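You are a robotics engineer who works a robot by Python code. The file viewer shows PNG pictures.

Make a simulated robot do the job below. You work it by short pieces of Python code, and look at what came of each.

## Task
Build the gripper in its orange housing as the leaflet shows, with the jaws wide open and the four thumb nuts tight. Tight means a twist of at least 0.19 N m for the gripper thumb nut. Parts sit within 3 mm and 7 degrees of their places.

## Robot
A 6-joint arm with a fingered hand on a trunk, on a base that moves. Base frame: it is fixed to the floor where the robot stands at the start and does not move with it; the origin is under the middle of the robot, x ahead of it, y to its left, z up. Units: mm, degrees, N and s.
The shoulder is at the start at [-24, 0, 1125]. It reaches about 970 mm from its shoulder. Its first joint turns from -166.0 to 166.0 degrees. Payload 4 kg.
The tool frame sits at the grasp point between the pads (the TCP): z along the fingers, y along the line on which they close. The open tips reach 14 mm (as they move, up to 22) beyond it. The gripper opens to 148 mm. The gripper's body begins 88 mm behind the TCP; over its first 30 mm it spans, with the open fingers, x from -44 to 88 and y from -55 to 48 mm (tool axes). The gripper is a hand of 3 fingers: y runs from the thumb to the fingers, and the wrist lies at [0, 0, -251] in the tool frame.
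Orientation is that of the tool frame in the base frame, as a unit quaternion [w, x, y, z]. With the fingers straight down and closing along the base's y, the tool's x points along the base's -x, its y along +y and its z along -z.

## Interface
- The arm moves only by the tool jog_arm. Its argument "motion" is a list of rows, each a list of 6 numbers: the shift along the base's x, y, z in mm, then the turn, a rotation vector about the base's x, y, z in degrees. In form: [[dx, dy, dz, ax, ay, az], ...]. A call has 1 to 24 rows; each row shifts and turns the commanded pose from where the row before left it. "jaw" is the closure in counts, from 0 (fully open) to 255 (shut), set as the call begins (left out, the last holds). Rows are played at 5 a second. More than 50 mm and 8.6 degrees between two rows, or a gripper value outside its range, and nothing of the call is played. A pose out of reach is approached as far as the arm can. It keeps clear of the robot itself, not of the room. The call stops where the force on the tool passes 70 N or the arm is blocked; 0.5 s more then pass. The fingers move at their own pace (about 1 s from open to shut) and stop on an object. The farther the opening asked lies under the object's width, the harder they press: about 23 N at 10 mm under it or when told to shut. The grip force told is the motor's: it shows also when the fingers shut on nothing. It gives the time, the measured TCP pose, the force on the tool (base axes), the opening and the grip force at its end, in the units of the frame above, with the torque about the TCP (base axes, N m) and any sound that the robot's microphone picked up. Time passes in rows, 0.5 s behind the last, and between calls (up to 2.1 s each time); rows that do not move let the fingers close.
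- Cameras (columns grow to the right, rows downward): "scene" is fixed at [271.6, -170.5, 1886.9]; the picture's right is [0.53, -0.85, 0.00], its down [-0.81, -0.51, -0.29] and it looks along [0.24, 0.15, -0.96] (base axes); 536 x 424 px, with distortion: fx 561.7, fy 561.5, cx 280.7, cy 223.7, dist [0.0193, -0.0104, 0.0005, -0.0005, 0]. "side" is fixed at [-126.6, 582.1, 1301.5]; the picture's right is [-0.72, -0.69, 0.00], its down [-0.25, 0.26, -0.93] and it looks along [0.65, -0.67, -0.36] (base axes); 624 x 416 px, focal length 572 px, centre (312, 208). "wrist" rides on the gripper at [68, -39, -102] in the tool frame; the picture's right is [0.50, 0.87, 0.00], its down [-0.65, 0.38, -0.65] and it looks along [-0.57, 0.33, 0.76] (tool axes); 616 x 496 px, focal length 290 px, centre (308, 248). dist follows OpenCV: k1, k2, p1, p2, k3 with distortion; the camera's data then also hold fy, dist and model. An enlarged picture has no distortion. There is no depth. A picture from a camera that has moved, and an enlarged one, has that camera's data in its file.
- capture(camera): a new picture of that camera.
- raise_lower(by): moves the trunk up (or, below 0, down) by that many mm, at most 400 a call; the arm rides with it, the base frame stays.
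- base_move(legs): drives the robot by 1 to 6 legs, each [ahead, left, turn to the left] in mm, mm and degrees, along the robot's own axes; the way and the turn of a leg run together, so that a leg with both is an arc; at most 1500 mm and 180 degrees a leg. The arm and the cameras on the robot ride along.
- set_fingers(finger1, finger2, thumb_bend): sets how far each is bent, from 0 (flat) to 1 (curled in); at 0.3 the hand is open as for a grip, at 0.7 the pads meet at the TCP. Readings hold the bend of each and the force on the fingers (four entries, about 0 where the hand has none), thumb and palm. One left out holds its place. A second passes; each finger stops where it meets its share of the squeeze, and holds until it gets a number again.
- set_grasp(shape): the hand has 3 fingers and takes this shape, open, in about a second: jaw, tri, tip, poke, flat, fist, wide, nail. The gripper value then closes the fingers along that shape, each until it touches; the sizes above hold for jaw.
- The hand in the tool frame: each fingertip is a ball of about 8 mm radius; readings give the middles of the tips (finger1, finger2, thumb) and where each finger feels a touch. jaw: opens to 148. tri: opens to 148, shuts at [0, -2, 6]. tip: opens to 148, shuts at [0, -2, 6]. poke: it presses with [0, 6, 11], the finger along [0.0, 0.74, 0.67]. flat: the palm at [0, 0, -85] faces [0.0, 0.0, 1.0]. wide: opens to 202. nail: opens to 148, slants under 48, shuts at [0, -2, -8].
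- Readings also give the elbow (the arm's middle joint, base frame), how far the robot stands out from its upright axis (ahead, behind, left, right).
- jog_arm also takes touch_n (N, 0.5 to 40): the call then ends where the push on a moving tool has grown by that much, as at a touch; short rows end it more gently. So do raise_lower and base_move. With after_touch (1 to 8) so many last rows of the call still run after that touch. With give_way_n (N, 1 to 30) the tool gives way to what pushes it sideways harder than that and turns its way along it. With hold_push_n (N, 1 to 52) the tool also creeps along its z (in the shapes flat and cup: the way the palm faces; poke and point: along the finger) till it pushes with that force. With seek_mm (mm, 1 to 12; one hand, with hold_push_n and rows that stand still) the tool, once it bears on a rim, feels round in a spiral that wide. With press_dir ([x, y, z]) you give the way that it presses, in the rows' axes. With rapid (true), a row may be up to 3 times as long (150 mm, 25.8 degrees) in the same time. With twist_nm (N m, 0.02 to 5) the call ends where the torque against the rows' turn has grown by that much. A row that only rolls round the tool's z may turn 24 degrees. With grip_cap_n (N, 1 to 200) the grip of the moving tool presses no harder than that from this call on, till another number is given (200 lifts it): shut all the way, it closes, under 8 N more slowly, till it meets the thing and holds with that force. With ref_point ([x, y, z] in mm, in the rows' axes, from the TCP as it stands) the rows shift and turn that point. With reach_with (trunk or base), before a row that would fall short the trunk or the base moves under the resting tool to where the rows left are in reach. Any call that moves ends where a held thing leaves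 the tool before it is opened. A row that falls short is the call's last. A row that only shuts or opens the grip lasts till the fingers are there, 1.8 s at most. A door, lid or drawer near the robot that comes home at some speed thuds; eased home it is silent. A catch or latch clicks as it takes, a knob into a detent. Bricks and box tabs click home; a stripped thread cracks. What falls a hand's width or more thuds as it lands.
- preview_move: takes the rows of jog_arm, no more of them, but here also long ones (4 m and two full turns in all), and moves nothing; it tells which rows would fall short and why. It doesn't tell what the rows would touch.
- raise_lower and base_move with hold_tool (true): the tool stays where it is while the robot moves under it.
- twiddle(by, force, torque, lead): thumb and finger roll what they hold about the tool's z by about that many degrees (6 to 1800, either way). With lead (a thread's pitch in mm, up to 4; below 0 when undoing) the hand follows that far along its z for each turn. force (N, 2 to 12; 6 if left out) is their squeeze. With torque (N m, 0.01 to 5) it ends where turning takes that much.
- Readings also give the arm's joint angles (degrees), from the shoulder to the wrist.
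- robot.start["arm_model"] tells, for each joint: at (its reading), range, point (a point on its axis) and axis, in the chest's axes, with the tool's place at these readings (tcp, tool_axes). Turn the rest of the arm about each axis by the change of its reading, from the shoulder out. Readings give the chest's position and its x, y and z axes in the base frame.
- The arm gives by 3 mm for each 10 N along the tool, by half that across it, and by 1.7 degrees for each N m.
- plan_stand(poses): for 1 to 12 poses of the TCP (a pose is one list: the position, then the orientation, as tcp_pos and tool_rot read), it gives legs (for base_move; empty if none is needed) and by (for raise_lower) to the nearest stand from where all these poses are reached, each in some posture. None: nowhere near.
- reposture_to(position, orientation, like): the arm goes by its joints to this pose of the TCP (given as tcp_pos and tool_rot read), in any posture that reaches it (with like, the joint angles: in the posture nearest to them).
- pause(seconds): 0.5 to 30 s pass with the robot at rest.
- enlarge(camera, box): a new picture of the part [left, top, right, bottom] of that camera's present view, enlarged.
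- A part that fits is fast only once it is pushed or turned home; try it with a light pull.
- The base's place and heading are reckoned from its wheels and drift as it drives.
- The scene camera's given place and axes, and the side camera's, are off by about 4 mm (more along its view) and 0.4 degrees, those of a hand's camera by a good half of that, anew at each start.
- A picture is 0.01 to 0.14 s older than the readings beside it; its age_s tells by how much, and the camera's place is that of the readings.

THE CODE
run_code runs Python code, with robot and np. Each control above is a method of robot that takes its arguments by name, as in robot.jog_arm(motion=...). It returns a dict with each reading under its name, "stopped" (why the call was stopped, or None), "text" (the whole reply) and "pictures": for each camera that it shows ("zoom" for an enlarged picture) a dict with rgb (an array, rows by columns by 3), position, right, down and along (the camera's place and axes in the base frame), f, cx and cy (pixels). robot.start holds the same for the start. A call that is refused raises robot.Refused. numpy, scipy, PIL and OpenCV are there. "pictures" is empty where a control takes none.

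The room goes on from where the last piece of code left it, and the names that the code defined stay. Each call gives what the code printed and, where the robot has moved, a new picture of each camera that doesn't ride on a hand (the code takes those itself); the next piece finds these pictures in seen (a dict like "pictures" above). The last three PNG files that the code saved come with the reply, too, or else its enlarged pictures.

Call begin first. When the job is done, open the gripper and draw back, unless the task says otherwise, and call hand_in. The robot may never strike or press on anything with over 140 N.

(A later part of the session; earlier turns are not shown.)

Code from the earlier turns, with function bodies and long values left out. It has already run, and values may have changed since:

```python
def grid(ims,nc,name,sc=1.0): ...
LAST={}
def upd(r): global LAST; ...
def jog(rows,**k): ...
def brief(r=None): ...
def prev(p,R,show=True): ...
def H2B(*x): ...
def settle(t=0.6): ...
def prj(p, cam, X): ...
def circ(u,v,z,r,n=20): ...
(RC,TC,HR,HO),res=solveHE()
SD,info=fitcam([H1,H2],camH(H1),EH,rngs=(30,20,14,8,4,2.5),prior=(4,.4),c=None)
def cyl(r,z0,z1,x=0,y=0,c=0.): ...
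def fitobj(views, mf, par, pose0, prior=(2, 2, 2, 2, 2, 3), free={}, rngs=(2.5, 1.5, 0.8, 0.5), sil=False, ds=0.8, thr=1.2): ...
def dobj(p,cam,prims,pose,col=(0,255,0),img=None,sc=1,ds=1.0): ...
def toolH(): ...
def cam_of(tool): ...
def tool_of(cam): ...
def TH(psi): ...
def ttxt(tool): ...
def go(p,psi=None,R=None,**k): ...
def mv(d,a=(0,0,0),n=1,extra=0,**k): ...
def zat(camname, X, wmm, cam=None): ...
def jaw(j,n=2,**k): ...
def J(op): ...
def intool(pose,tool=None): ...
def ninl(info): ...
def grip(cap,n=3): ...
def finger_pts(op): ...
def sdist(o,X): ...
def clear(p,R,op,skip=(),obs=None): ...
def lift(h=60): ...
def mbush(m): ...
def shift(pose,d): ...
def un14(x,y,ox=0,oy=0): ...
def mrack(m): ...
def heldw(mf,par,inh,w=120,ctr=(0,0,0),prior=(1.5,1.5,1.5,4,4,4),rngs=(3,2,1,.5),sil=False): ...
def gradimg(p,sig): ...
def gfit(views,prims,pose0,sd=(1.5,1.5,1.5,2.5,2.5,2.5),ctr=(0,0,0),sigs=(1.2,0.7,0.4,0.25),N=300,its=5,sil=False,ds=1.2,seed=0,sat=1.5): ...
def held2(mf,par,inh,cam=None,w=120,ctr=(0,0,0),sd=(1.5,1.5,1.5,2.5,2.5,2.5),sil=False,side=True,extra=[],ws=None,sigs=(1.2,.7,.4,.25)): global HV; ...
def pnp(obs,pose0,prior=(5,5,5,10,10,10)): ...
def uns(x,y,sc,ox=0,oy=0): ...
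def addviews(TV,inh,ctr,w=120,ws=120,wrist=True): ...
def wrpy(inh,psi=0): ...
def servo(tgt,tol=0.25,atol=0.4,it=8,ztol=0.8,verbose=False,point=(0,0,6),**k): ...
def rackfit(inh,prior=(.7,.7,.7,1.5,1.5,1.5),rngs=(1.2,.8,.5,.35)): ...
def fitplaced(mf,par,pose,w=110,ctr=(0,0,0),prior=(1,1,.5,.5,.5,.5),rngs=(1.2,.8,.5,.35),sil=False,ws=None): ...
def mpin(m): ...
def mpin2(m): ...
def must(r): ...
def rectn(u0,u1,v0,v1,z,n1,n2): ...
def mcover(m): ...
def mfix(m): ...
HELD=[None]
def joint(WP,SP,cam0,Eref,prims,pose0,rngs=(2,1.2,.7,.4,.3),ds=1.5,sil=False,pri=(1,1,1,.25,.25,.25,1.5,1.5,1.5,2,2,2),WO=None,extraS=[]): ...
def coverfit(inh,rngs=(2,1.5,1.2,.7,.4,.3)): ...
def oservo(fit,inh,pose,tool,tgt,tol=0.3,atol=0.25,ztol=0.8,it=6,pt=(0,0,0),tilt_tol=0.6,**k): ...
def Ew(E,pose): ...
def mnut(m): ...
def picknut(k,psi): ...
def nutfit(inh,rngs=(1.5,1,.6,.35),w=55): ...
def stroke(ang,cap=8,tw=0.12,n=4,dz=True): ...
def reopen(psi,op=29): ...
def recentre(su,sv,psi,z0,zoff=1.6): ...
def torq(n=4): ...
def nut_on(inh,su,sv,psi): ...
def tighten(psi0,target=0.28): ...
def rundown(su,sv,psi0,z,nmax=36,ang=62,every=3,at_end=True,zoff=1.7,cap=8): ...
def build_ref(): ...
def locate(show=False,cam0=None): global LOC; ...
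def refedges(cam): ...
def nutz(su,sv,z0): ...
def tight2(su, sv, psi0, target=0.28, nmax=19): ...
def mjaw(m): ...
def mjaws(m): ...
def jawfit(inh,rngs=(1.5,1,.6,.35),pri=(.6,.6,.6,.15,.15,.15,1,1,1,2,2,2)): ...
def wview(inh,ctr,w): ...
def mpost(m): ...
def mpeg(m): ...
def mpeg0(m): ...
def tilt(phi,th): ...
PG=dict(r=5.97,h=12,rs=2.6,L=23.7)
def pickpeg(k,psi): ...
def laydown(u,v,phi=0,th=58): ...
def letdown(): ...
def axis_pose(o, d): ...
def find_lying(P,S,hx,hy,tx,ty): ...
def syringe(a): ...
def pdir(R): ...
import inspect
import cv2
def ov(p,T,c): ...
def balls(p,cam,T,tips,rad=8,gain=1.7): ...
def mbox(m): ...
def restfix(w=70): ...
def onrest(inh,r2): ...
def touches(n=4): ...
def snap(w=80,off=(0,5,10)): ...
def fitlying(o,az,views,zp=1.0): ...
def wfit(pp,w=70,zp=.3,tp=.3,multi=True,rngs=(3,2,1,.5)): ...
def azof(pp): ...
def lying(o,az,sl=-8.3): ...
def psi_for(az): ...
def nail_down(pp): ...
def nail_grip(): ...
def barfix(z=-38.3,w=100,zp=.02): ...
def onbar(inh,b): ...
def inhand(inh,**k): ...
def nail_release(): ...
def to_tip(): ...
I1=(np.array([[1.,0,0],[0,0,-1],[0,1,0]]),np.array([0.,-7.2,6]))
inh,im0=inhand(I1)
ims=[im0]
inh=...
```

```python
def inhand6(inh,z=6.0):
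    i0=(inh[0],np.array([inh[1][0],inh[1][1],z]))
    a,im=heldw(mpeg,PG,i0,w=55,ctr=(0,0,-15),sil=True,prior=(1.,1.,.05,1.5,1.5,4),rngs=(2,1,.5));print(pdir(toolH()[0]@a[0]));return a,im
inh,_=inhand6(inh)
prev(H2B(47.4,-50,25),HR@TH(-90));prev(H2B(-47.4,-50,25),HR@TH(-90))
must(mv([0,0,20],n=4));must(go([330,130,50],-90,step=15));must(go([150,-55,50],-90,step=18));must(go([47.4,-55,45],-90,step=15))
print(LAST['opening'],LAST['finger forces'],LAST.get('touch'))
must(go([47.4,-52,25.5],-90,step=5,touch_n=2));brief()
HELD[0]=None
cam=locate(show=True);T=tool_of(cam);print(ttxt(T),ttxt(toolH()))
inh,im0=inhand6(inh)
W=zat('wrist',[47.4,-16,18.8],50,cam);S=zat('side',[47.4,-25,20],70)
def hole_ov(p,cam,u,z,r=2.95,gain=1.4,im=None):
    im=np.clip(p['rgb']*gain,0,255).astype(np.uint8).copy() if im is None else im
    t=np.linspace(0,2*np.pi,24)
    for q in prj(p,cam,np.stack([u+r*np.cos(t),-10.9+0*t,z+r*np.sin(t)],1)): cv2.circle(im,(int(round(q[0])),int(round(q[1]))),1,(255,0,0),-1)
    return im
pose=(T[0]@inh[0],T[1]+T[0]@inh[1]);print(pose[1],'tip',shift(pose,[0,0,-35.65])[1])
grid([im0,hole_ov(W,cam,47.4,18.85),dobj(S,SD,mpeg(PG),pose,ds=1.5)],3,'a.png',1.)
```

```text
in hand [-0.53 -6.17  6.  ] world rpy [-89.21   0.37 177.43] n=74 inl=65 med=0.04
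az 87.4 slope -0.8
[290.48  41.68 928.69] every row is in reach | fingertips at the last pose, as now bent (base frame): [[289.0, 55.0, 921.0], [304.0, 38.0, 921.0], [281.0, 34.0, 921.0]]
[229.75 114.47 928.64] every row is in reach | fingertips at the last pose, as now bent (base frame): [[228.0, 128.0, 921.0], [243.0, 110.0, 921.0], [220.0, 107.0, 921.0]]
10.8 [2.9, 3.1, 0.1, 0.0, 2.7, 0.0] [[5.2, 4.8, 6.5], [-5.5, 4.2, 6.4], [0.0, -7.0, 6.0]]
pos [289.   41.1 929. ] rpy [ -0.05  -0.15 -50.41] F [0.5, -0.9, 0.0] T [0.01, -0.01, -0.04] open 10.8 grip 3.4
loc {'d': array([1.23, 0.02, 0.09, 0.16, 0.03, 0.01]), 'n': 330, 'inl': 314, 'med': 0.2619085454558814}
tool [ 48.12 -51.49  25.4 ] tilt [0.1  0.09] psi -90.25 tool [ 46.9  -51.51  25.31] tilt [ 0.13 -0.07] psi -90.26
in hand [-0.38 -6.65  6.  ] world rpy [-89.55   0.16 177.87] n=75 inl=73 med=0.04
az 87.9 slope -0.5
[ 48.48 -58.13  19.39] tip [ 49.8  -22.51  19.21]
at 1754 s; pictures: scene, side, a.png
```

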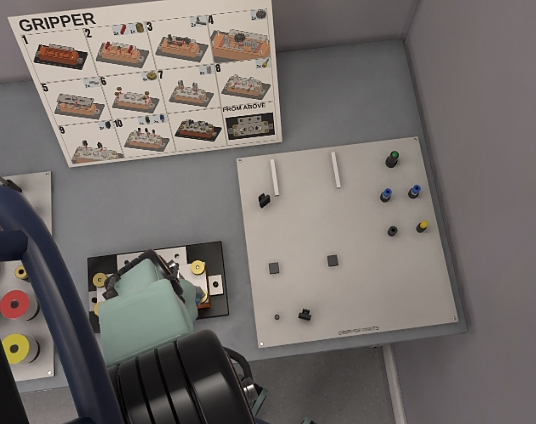

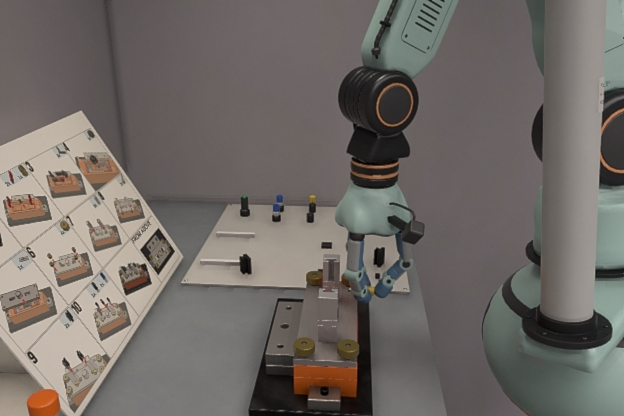

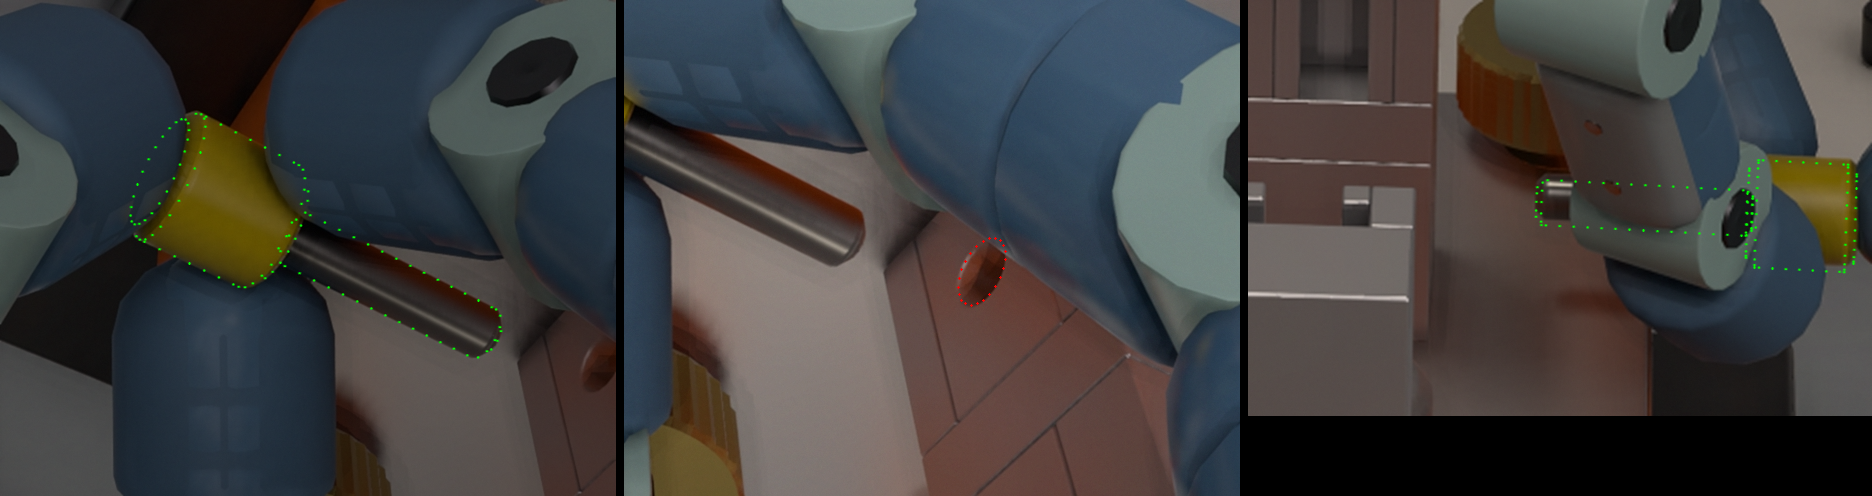

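```python
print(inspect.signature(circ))
Rp=axis_pose([0,0,0],[0,1,0])[0]
def mhole(m): return [circ(m['r'],0)]
def holefit(cam,u,z=18.85,W=None):
    W=W or zat('wrist',[u,-12,z],28,cam)
    h,m,info=fitobj([(W,cam)],mhole,dict(r=2.95),(Rp,np.array([u,-10.9,z])),prior=(1,.02,1,.02,.02,.02),free=dict(r=.2),rngs=(.8,.5,.3),ds=.3)
    print('hole',h[1],m,info);return h[1],dobj(W,cam,mhole(m),h,ds=.6)
def pinfit(inh,side=True):
    cam=locate();tool=tool_of(cam);pose=(tool[0]@inh[0],tool[1]+tool[0]@inh[1]);X=shift(pose,[0,0,-18])[1]
    V=[(zat('wrist',X,58,cam),cam)]
    if side: V.append((zat('side',X,70),SD))
    pose,_,info=fitobj(V,mpeg,PG,pose,prior=(.8,.8,.3,1.5,1.5,3),sil=True,rngs=(1.5,.8,.4),ds=.5)
    inh=intool(pose,tool);global CAM;CAM=cam
    print(ttxt(tool),'| end',pose[1],'tip',shift(pose,[0,0,-35.65])[1],pdir(pose[0]),info,'inh',inh[1])
    return inh,pose,tool,[dobj(p,c,mpeg(PG),pose,ds=1.5) for p,c in V]
try:
    hp,imh=holefit(cam,47.4)
except Exception as e: print('holefit',e);imh=None
inh,pose,tool,ims=pinfit(inh)
grid(ims+([imh] if imh is not None else []),3,'a.png',1.)
```

```text
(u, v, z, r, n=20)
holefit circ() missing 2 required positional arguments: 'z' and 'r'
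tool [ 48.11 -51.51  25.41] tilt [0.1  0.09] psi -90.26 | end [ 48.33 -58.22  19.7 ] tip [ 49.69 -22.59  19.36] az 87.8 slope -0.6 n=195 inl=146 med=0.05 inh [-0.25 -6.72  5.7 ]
at 1754 s; pictures: a.png
```

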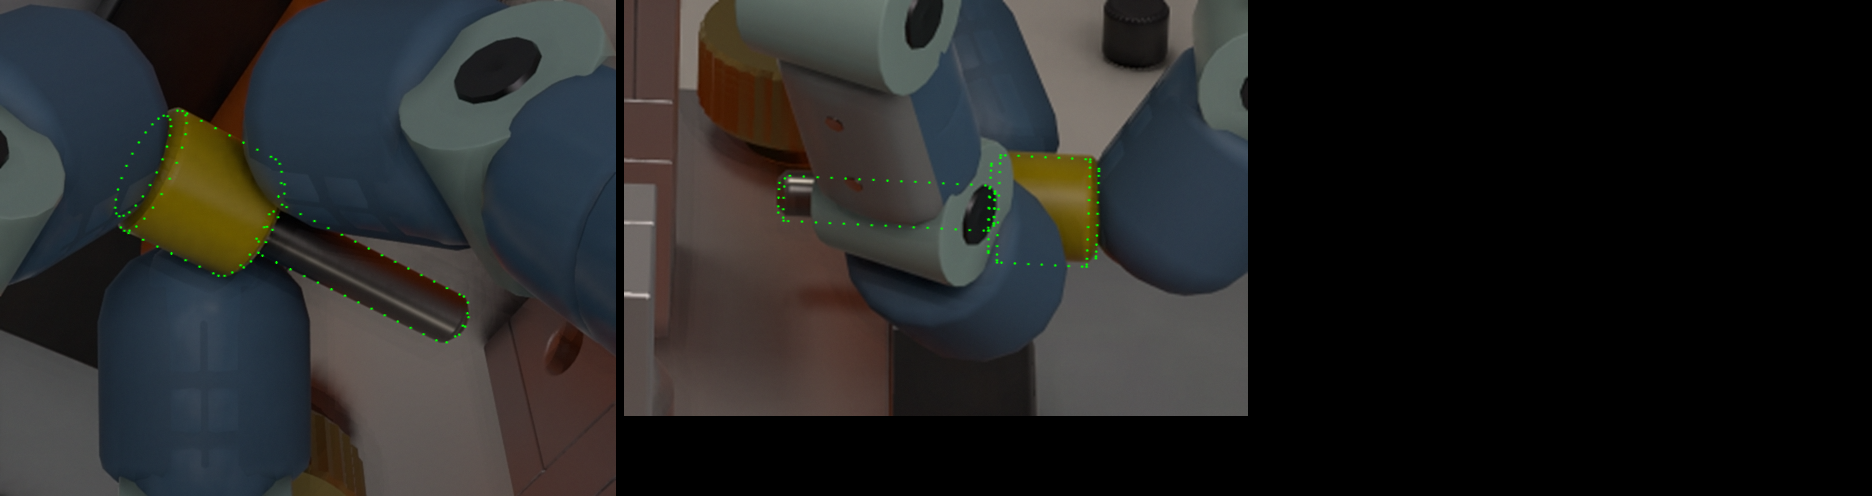

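```python
def mhole(m): return [cyl(m['r'],-0.02,0,c=0.005)]
try:
    hp,imh=holefit(CAM,47.4)
except Exception as e: print('holefit',e);imh=None;hp=np.array([47.4,-10.9,18.85])
for i in range(2): inh,pose,tool,ims=pinfit(inh)
def pin_tgt(hp,dv): return (Rp,np.array([hp[0],hp[1]+dv-35.65,hp[2]]))
def pin_go(inh,pose,tool,hp,dv,it=4,tol=0.25,**k):
    ims=None
    for i in range(it+1):
        tip=shift(pose,[0,0,-35.65])[1];e=hp+[0,dv,0]-tip;d=-pose[0][:,2];a=np.degrees(np.cross(d,[0,1,0.]))
        if i==it or (abs(e[0])<tol and abs(e[2])<tol and abs(e[1])<.8 and np.abs(a).max()<.7): break
        if np.abs(a).max()<.5: a=a*0
        g=1 if np.abs(e).max()>2 else .65
        m=e*g-np.cross(np.radians(a),tip-tool[1])
        r=mv(m,a,n=max(1,int(np.ceil(np.linalg.norm(m)/2))),touch_n=2)
        inh,pose,tool,ims=pinfit(inh)
        if r['stopped']: brief();print(r['finger forces'],r.get('touch'));break
    return inh,pose,tool,ims
hp0=np.array([47.4,-10.9,18.85])
inh,pose,tool,ims2=pin_go(inh,pose,tool,hp0,-2.2)
print(LAST['finger forces'],LAST.get('touch'))
grid((ims2 or ims)+([imh] if imh is not None else []),3,'a.png',1.)
```

```text
hole [ 47.5  -10.9   19.05] {'r': np.float64(2.771432397415164)} n=126 inl=111 med=0.03
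tool [ 48.11 -51.51  25.4 ] tilt [0.1 0.1] psi -90.26 | end [ 48.18 -58.26  19.93] tip [ 49.65 -22.64  19.41] az 87.6 slope -0.8 n=198 inl=151 med=0.06 inh [-0.1  -6.76  5.46]
tool [ 48.11 -51.5   25.38] tilt [0.09 0.1 ] psi -90.26 | end [ 47.99 -58.36  20.19] tip [ 49.56 -22.75  19.55] az 87.5 slope -1.0 n=201 inl=160 med=0.04 inh [ 0.1  -6.88  5.18]
tool [ 46.72 -41.83  24.69] tilt [0.22 0.98] psi -87.74 | end [ 46.98 -48.32  19.4 ] tip [ 46.34 -12.67  19.38] az 91.0 slope -0.0 n=211 inl=178 med=0.07 inh [ 0.02 -6.58  5.17]
tool [ 46.58 -41.66  23.88] tilt [0.24 0.95] psi -88.48 | end [ 46.83 -48.09  18.3 ] tip [ 46.57 -12.44  18.71] az 90.4 slope 0.7 n=228 inl=198 med=0.07 inh [-0.05 -6.53  5.48]
tool [ 46.56 -42.04  24.03] tilt [0.17 0.59] psi -88.95 | end [ 46.88 -48.42  18.53] tip [ 46.94 -12.77  18.21] az 89.9 slope -0.5 n=218 inl=177 med=0.08 inh [-0.19 -6.44  5.43]
tool [ 46.55 -41.79  25.05] tilt [0.22 0.93] psi -89.04 | end [ 46.93 -48.1   19.27] tip [ 46.84 -12.45  19.84] az 90.1 slope 0.9 n=216 inl=183 med=0.07 inh [-0.26 -6.4   5.68]
[3.1, 3.2, 0.1, 0.0, 2.5, 0.1] [[6.4, 5.2, 6.7], [-5.6, 4.4, 5.5], [-0.1, -7.0, 6.0]]
at 1757 s; pictures: scene, side, a.png
```

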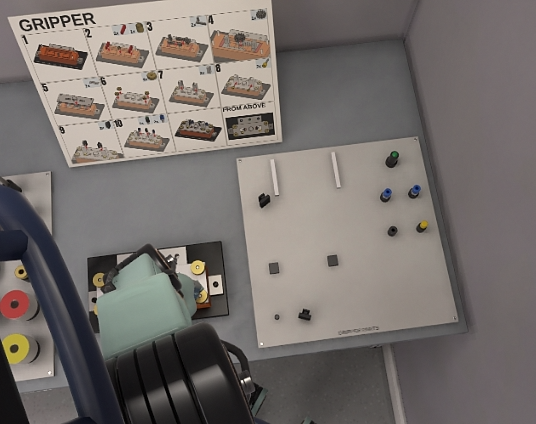

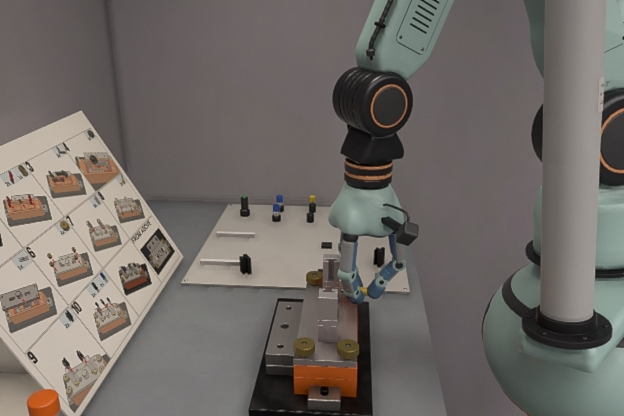

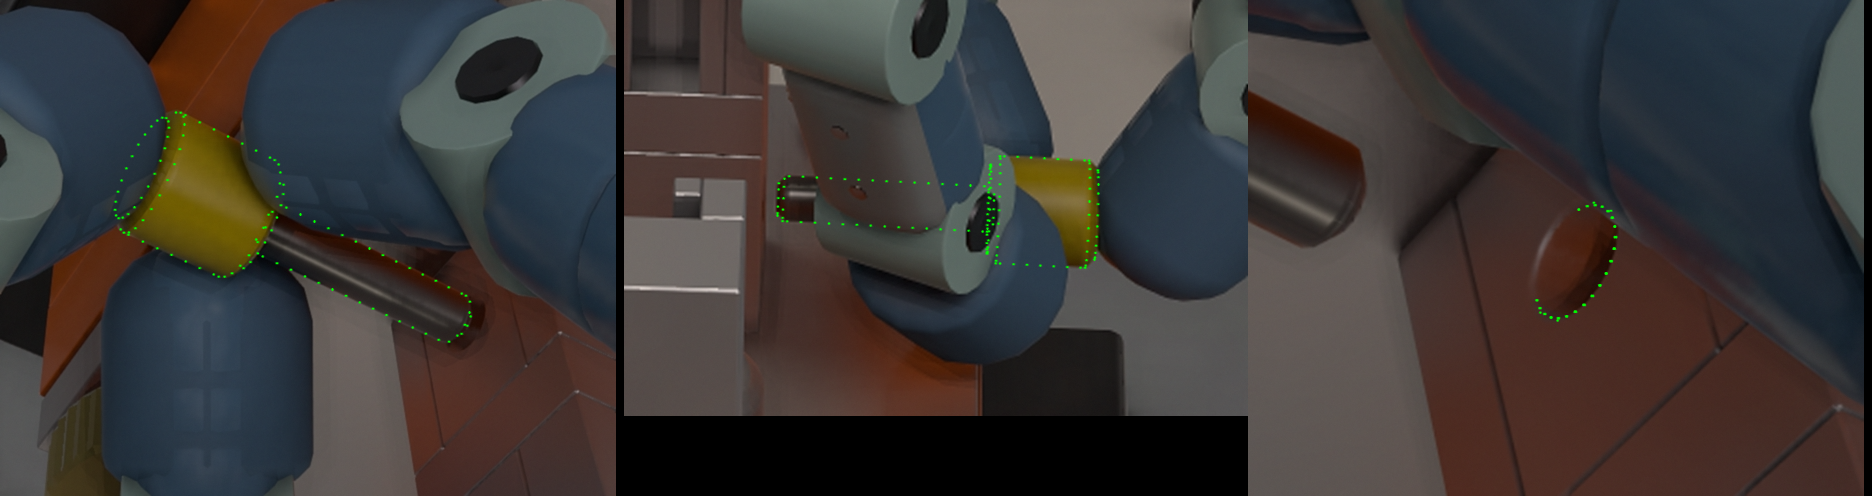

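```python
def pin_trim(inh,pose,hp,it=5,tol=0.3):
    ims=None
    for i in range(it):
        tip=shift(pose,[0,0,-35.65])[1];e=hp-tip;e[1]=0
        if np.abs(e).max()<tol: break
        r=mv(e*.6,touch_n=2);inh,pose,tool,ims=pinfit(inh)
    return inh,pose,ims
hp=np.array([47.45,-10.9,18.9])
inh,pose,ims=pin_trim(inh,pose,hp)
e=hp-shift(pose,[0,0,-35.65])[1];print(e)
if max(abs(e[0]),abs(e[2]))<0.45:
    r=mv([0,4.5,0],n=8,touch_n=1.5);brief();print(r['finger forces'],r.get('touch'))
    inh,pose,tool,ims=pinfit(inh)
grid(ims,2,'a.png',1.3)
```

```text
tool [ 47.54 -41.93  24.17] tilt [0.17 0.92] psi -89.05 | end [ 47.84 -48.34  18.48] tip [ 48.2  -12.69  18.9 ] az 89.4 slope 0.7 n=206 inl=170 med=0.07 inh [-0.18 -6.5   5.59]
tool [ 47.48 -42.04  24.21] tilt [0.2  0.93] psi -89.04 | end [ 47.59 -48.59  18.73] tip [ 47.95 -12.95  19.39] az 89.4 slope 1.1 n=215 inl=180 med=0.08 inh [ 0.01 -6.65  5.38]
tool [ 46.54 -41.99  23.65] tilt [0.22 0.92] psi -89.03 | end [ 46.74 -48.59  17.91] tip [ 47.55 -12.96  18.38] az 88.7 slope 0.8 n=224 inl=193 med=0.08 inh [-0.07 -6.7   5.63]
tool [ 46.85 -42.11  23.82] tilt [0.19 0.92] psi -89.04 | end [ 46.98 -48.7   18.31] tip [ 47.51 -13.06  18.99] az 89.1 slope 1.1 n=220 inl=185 med=0.07 inh [ 0.   -6.67  5.41]
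[-0.06  2.16 -0.09]
pos [299.1  50.3 928.1] rpy [  0.76  -0.28 -49.29] F [-0.3, 0.7, 0.0] T [0.01, 0.03, 0.0] open 11.0 grip 2.8
[3.2, 3.3, 0.0, 0.0, 2.3, 0.1] [[5.6, 4.9, 6.1], [-6.3, 4.5, 5.8], [0.1, -6.6, 5.4]]
tool [ 46.77 -37.93  24.24] tilt [0.2 0.9] psi -89.03 | end [ 46.9  -44.57  18.66] tip [47.05 -8.92 18.88] az 89.8 slope 0.3 n=221 inl=193 med=0.07 inh [-0.   -6.73  5.47]
at 1760 s; pictures: scene, side, a.png
```

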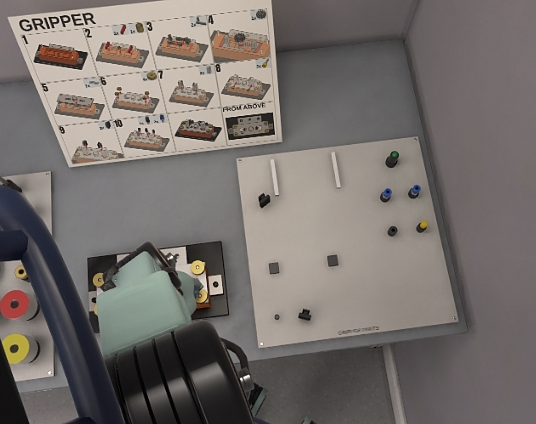

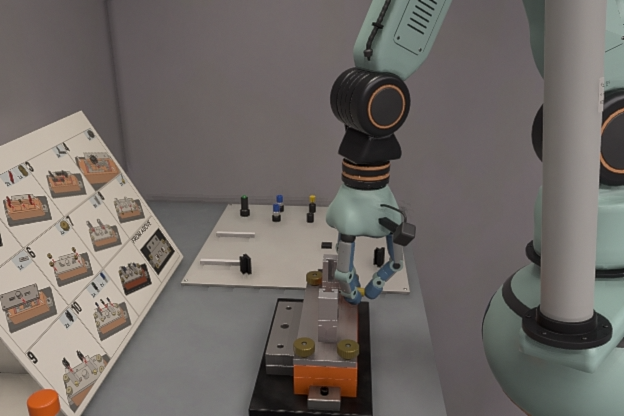

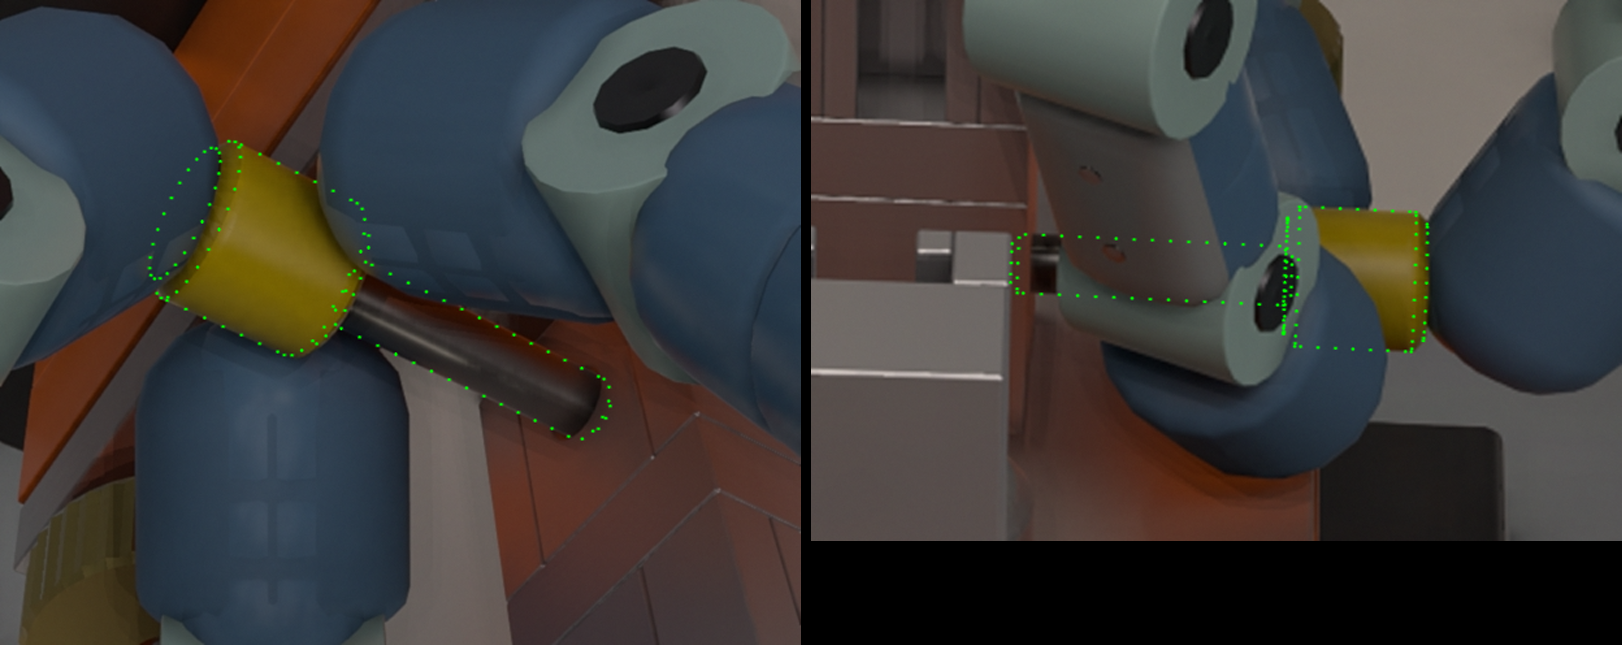

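```python
for i in range(3):
    r=mv([0,3.5,0],n=6,touch_n=1.8);brief();print(r['finger forces'],r.get('touch'))
    inh,pose,tool,ims=pinfit(inh)
    if r['stopped']: break
grid(ims,2,'a.png',1.3)
```

```text
pos [300.7  51.6 928.1] rpy [  0.76  -0.28 -49.29] F [0.1, -0.4, 0.1] T [0.02, -0.03, -0.02] open 11.0 grip 2.6
[2.9, 3.4, 0.1, 0.0, 2.2, 0.0] [[5.2, 4.4, 6.4], [-6.1, 4.2, 5.9], [0.8, -6.9, 6.3]]
tool [ 46.19 -35.08  24.16] tilt [0.2  0.93] psi -89.05 | end [ 46.16 -41.69  18.7 ] tip [46.97 -6.05 19.06] az 88.7 slope 0.6 n=187 inl=160 med=0.08 inh [ 0.16 -6.69  5.36]
pos [304.4  55.8 927.9] rpy [  0.76  -0.28 -49.29] F [-0.4, -1.0, -0.3] T [-0.01, 0.01, -0.03] open 11.0 grip 2.9
[2.7, 3.4, 0.1, 0.1, 2.1, 0.0] [[5.9, 5.0, 5.1], [-6.9, 4.0, 4.9], [0.1, -7.1, 5.7]]
tool [ 45.97 -30.96  24.  ] tilt [0.28 0.94] psi -89.03 | end [ 45.74 -37.35  18.71] tip [47.41 -1.74 19.03] az 87.3 slope 0.5 n=190 inl=151 med=0.06 inh [ 0.37 -6.47  5.18]
pos [308.   58.3 926.5] rpy [  0.76  -0.28 -49.29] F [0.1, 0.5, 0.3] T [0.04, -0.03, 0.0] open 8.1 grip 2.9
[1.8, 2.1, 0.1, 0.0, 1.6, 0.0] [[6.0, 5.7, 6.9], [-5.3, 3.6, 5.6], [-0.2, -6.6, 5.2]]
tool [ 45.76 -27.3   24.02] tilt [0.23 0.9 ] psi -88.97 | end [ 45.09 -33.08  18.51] tip [46.53  2.51 19.98] az 87.7 slope 2.4 n=151 inl=102 med=0.12 inh [ 0.8  -5.85  5.42]
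at 1765 s; pictures: scene, side, a.png
```

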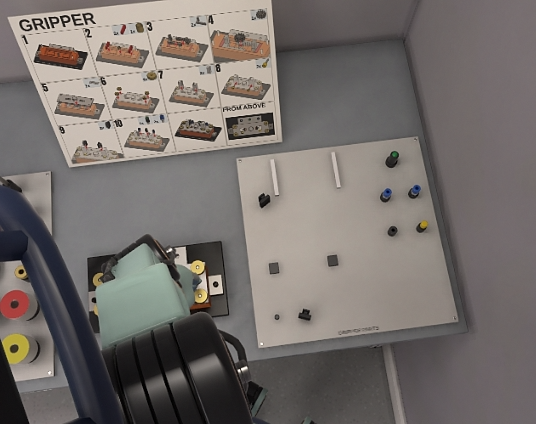

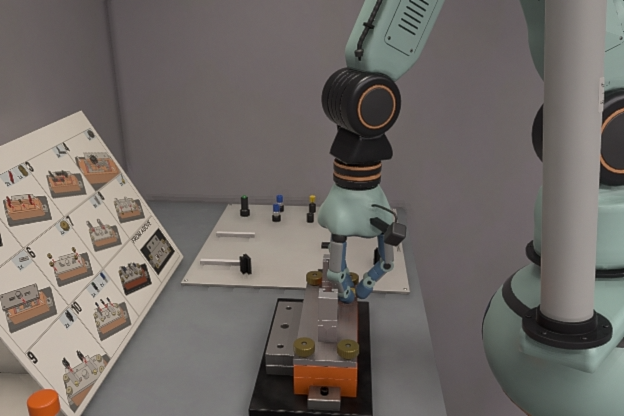

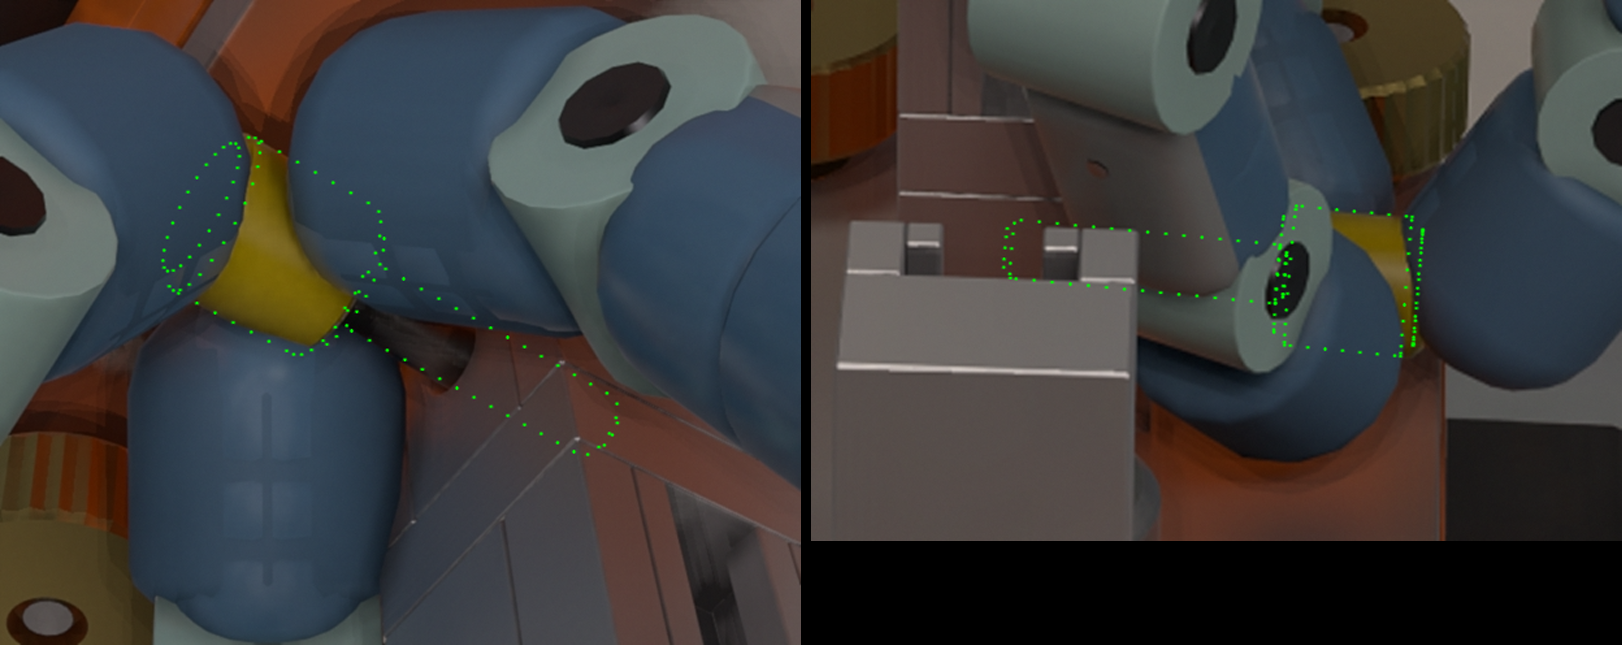

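```python
print(LAST['fingertips'])
jaw(255,1,grip_cap_n=1.5)
r=jaw(J(14),3);print(r['opening'],r['finger forces'],r['contact_force'],r.get('touch'))
r=mv([0.8,-1.5,0.3],n=2)
r=jaw(J(18),3);print(r['opening'],r['finger forces'],r['contact_force'],r.get('touch'))
r=mv([0,-22,0],n=11,touch_n=2);brief();print(r['finger forces'])
def pinplaced(u,v0):
    cam=locate();X=[u,v0+10,18.9];W=zat('wrist',X,58,cam);S=zat('side',X,70);best=None
    for dv in (0,-2,2):
        q,_,info=fitobj([(W,cam),(S,SD)],mpeg0,PG,(Rp,np.array([u,v0+dv,18.7])),prior=(.6,2,.6,1.5,1.5,1.5),sil=True,rngs=(2,1.2,.7,.4),ds=.4)
        if best is None or ninl(info)>best[0]: best=(ninl(info),q,info)
    q=best[1];print(ttxt(tool_of(cam)),'| head end',q[1],pdir(q[0]),best[2],'gap',-10.9-(q[1][1]+12));return q,[dobj(W,cam,mpeg0(PG),q,ds=1.5),dobj(S,SD,mpeg0(PG),q,ds=1.5)]
q,ims=pinplaced(47.4,-33)
grid(ims,2,'a.png',1.3)
```

```text
[[9.3, 4.8, 6.4], [-10.1, 5.1, 5.4], [0.4, -11.1, 4.0]]
14.0 [0.0, 0.2, 0.0, 0.1, 0.1, 0.0] [-0.2, 0.5, -0.1] None
17.9 [0.0, 0.0, 0.0, 0.1, 0.0, 0.0] [0.3, 0.1, -0.3] None
pos [300.1  51.9 929. ] rpy [  0.81  -0.39 -49.18] F [-0.5, 0.8, 0.5] T [-0.02, 0.01, 0.02] open 17.9 grip 0.0 STOP:stopped in row 5: the force on the tool changed by as much as was asked; the commanded pose now lies on the row's line, as far along as the tool got
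[0.0, 1.9, 0.0, 0.0, 0.0, 0.0]
tool [ 46.35 -35.99  24.94] tilt [0.26 1.  ] psi -89.10 | head end [ 45.76 -34.38  17.74] az 89.4 slope 0.9 n=154 inl=120 med=0.09 gap 11.481553879971349
at 1770 s; pictures: scene, side, a.png
```

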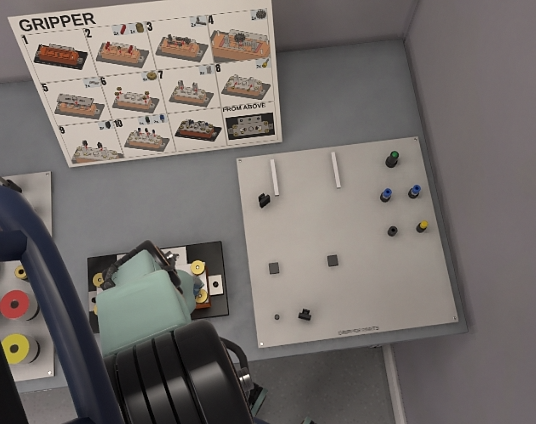

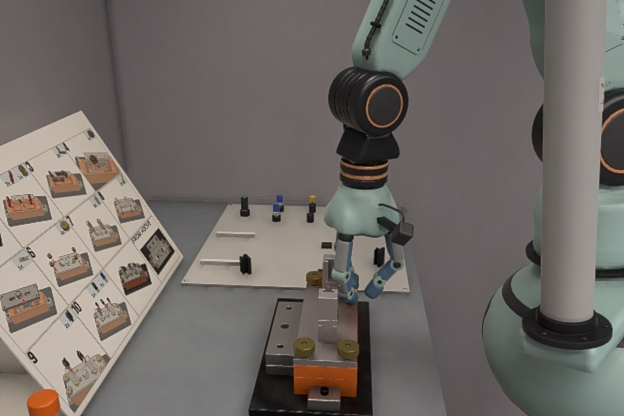

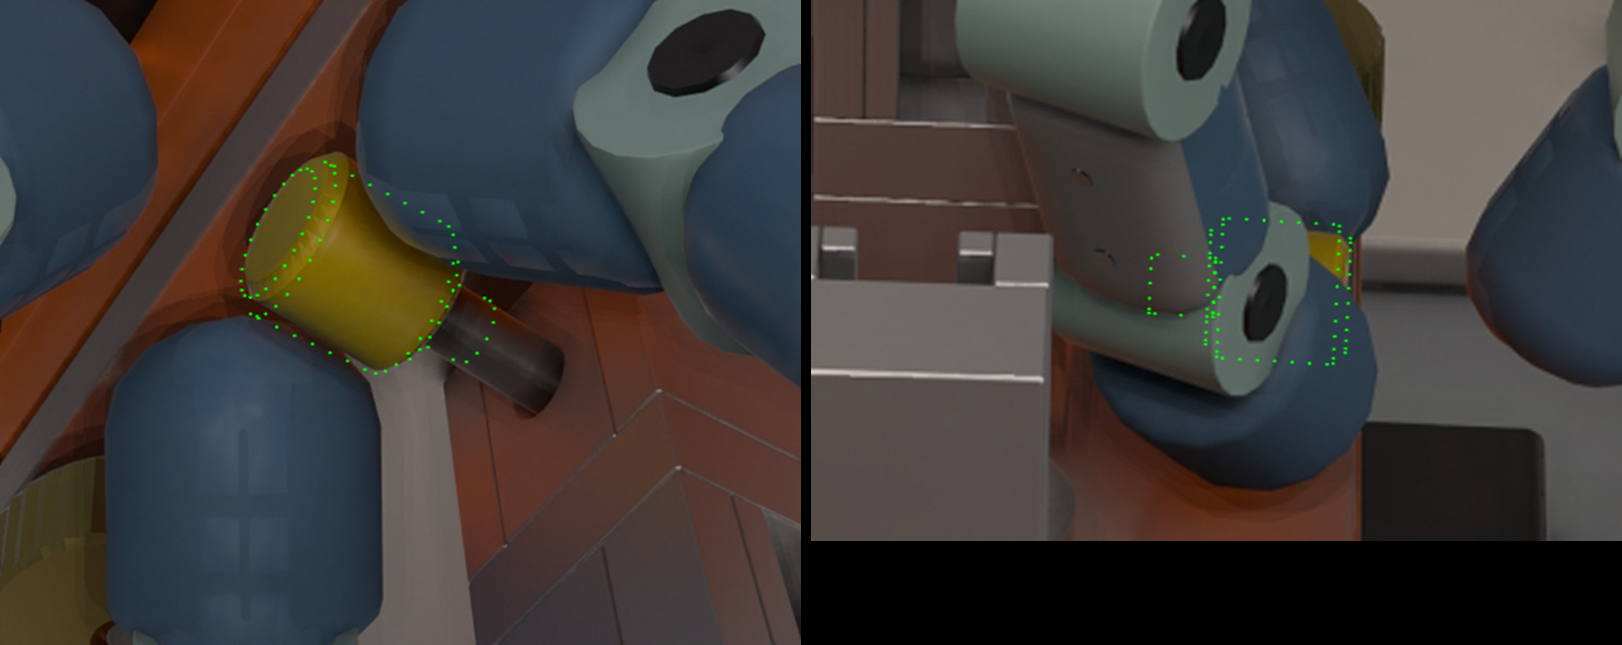

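```python
print(LAST.get('touch'))
r=mv([-0.5,1,18],n=6,touch_n=3);brief()
must(mv([0,-20,0],n=4));jaw(255,4,grip_cap_n=10);print(LAST['fingertips'],LAST['finger forces'])
q,ims=pinplaced(47.4,-34)
grid(ims,2,'a.png',1.3)
```

```text
[None, [-25.5, 9.8, 4.0], None]
pos [300.4  52.9 947.9] rpy [  0.81  -0.39 -49.18] F [0.1, 0.1, -0.5] T [-0.01, 0.04, 0.0] open 18.2 grip 0.1
[[5.4, 3.4, 7.1], [-5.4, 3.1, 7.2], [-0.3, -6.5, 5.7]] [0.1, 0.0, 0.1, 0.0, 0.0, 0.0]
tool [ 46.3  -54.72  42.57] tilt [0.27 0.94] psi -89.13 | head end [ 47.29 -34.87  18.07] az 92.8 slope 0.0 n=163 inl=124 med=0.10 gap 11.965029817766931
at 1774 s; pictures: scene, side, a.png
```

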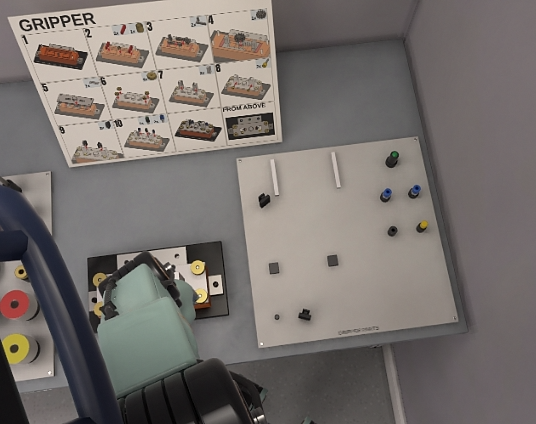

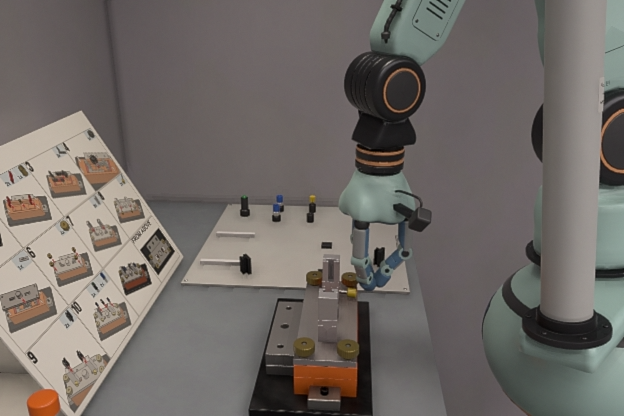

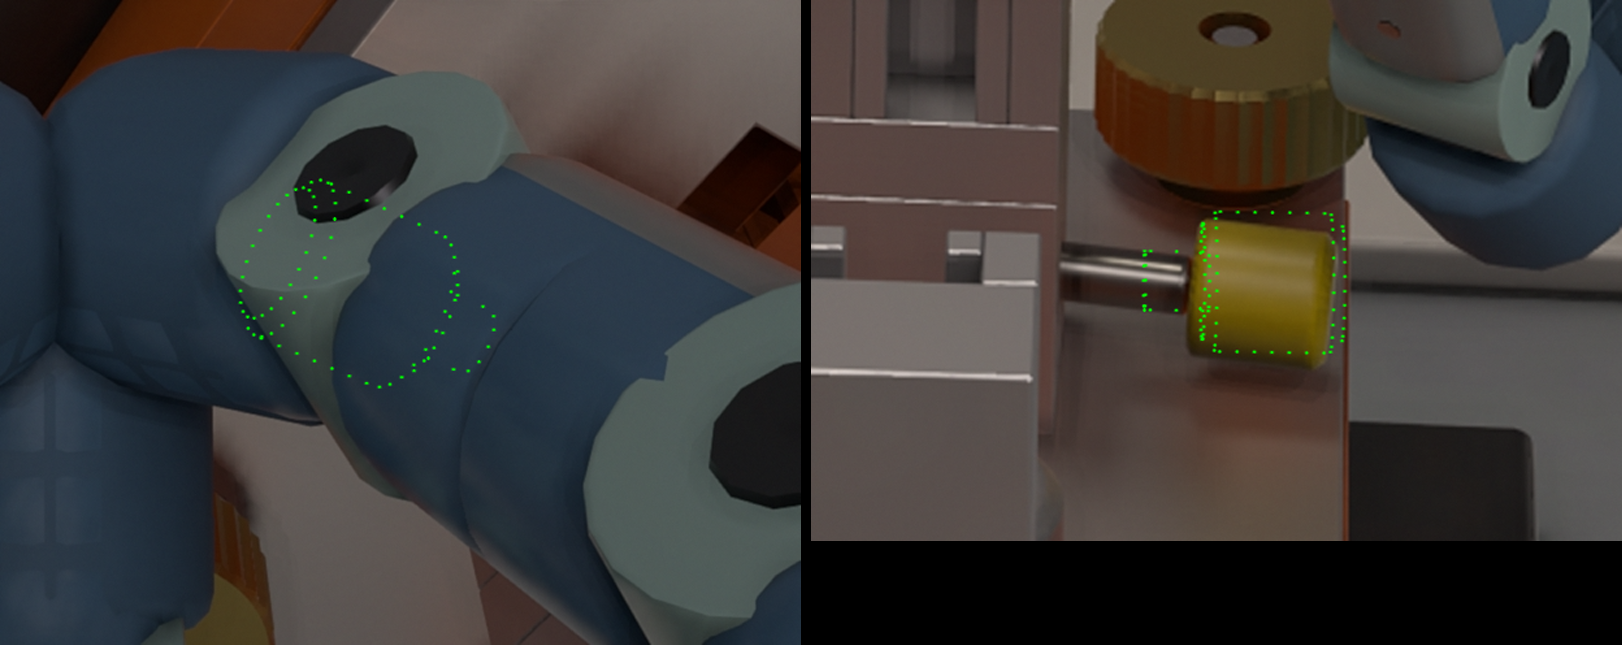

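```python
cam=servo((TH(-90),np.array([47.3,-50,25.5])),tol=0.4,atol=0.6,ztol=0.4,it=5,step=5,touch_n=3)
ims=[]
for dv,dz in ((8,0),(5,0.3),(5,0.3)):
    r=mv([0,dv,dz],n=int(dv*1.5),touch_n=3);brief();print(r['finger forces'],r.get('touch'));print(ttxt(tool_of(locate())))
    ims.append(np.clip(zat('side',[47.4,-25,19],60)['rgb']*1.4,0,255).astype(np.uint8))
    if r['stopped']: break
grid(ims,3,'a.png',1.)
```

```text
servo 5 err [-0.67 -0.28  0.24] [0.07 0.04 0.07]
pos [296.4  46.2 929.7] rpy [ -0.1   -0.05 -50.16] F [0.1, -0.2, 0.1] T [-0.01, 0.0, 0.0] open 0.1 grip 9.5
[0.0, 0.1, 0.1, 0.0, 0.0, 0.0] None
tool [ 48.23 -42.79  25.58] tilt [ 0.09 -0.08] psi -90.03
pos [299.4  50.6 929.5] rpy [ -0.1   -0.05 -50.16] F [-0.4, -0.3, -0.3] T [-0.02, -0.02, -0.02] open 0.1 grip 9.9
[0.0, 0.0, 0.0, 0.1, 0.1, 0.0] None
tool [ 47.25 -37.89  25.61] tilt [ 0.08 -0.05] psi -90.05
pos [303.1  53.3 929.3] rpy [ -0.1   -0.05 -50.16] F [-0.7, 0.1, 0.2] T [0.01, 0.03, 0.0] open 0.1 grip 10.2
[0.0, 0.0, 0.1, 0.0, 0.0, 0.0] None
tool [ 47.24 -33.47  25.51] tilt [ 0.09 -0.04] psi -90.05
at 1784 s; pictures: scene, side, a.png
```

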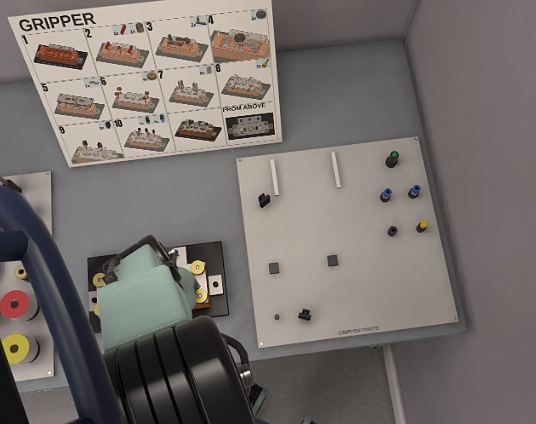

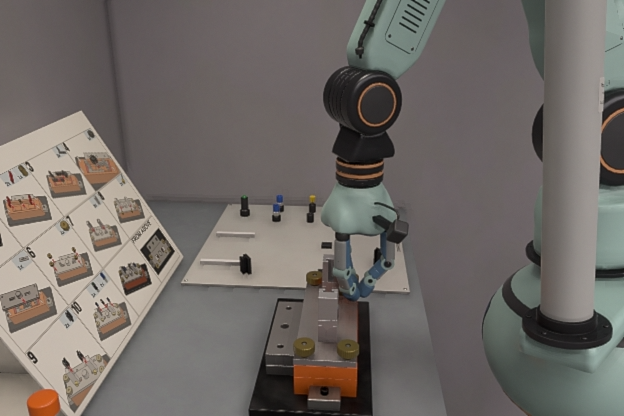

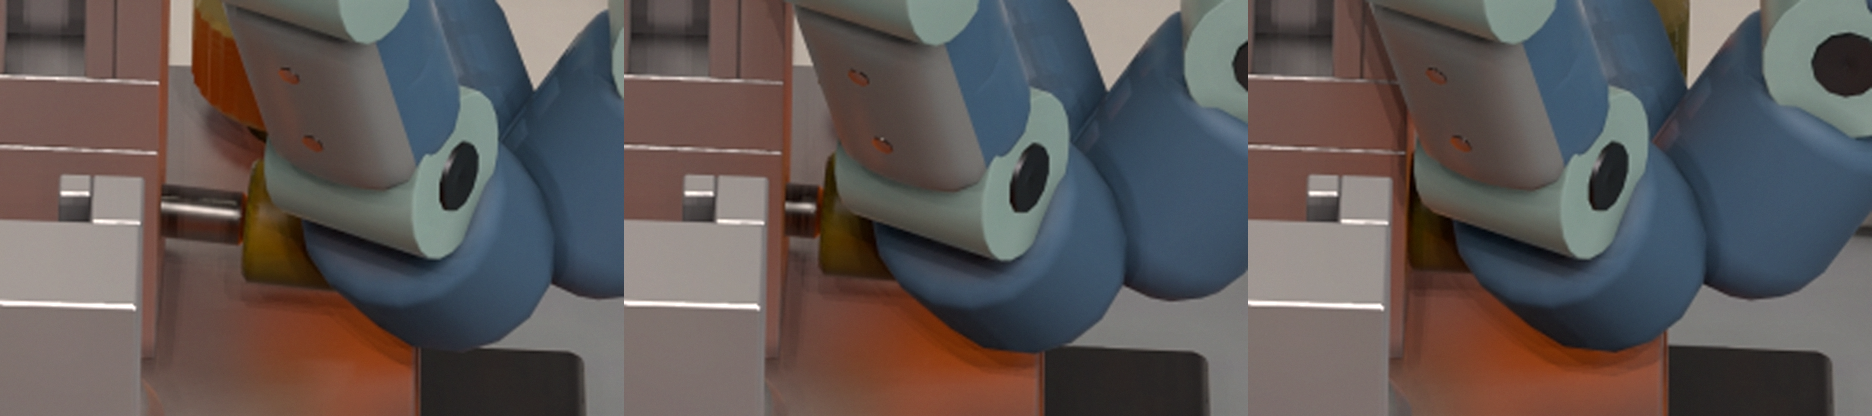

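```python
r=mv([0,5,0],n=12,touch_n=8);brief();print(r['finger forces'],r.get('touch'));print(ttxt(tool_of(locate())))
r=mv([0,-12,0],n=5);r=mv([0,-5,35],n=4)
jaw(J(40),3,grip_cap_n=200)
must(go([40,-45,70],-90))
q,ims=pinplaced(47.4,-23)
grid(ims,2,'a.png',1.3)
```

```text
pos [304.8  56.  930.1] rpy [ -0.26   0.01 -50.31] F [-5.1, -5.6, -0.3] T [-0.03, 0.03, -0.03] open 0.1 grip 9.6
[0.1, 0.0, 0.0, 0.0, 0.1, 0.0] None
tool [ 46.71 -30.16  26.24] tilt [ 0.12 -0.12] psi -90.10
tool [ 41.58 -46.44  71.51] tilt [-0.51  0.21] psi -90.04 | head end [ 46.82 -22.72  18.15] az 88.5 slope 0.9 n=277 inl=247 med=0.07 gap -0.17970165616995892
at 1791 s; pictures: scene, side, a.png
```

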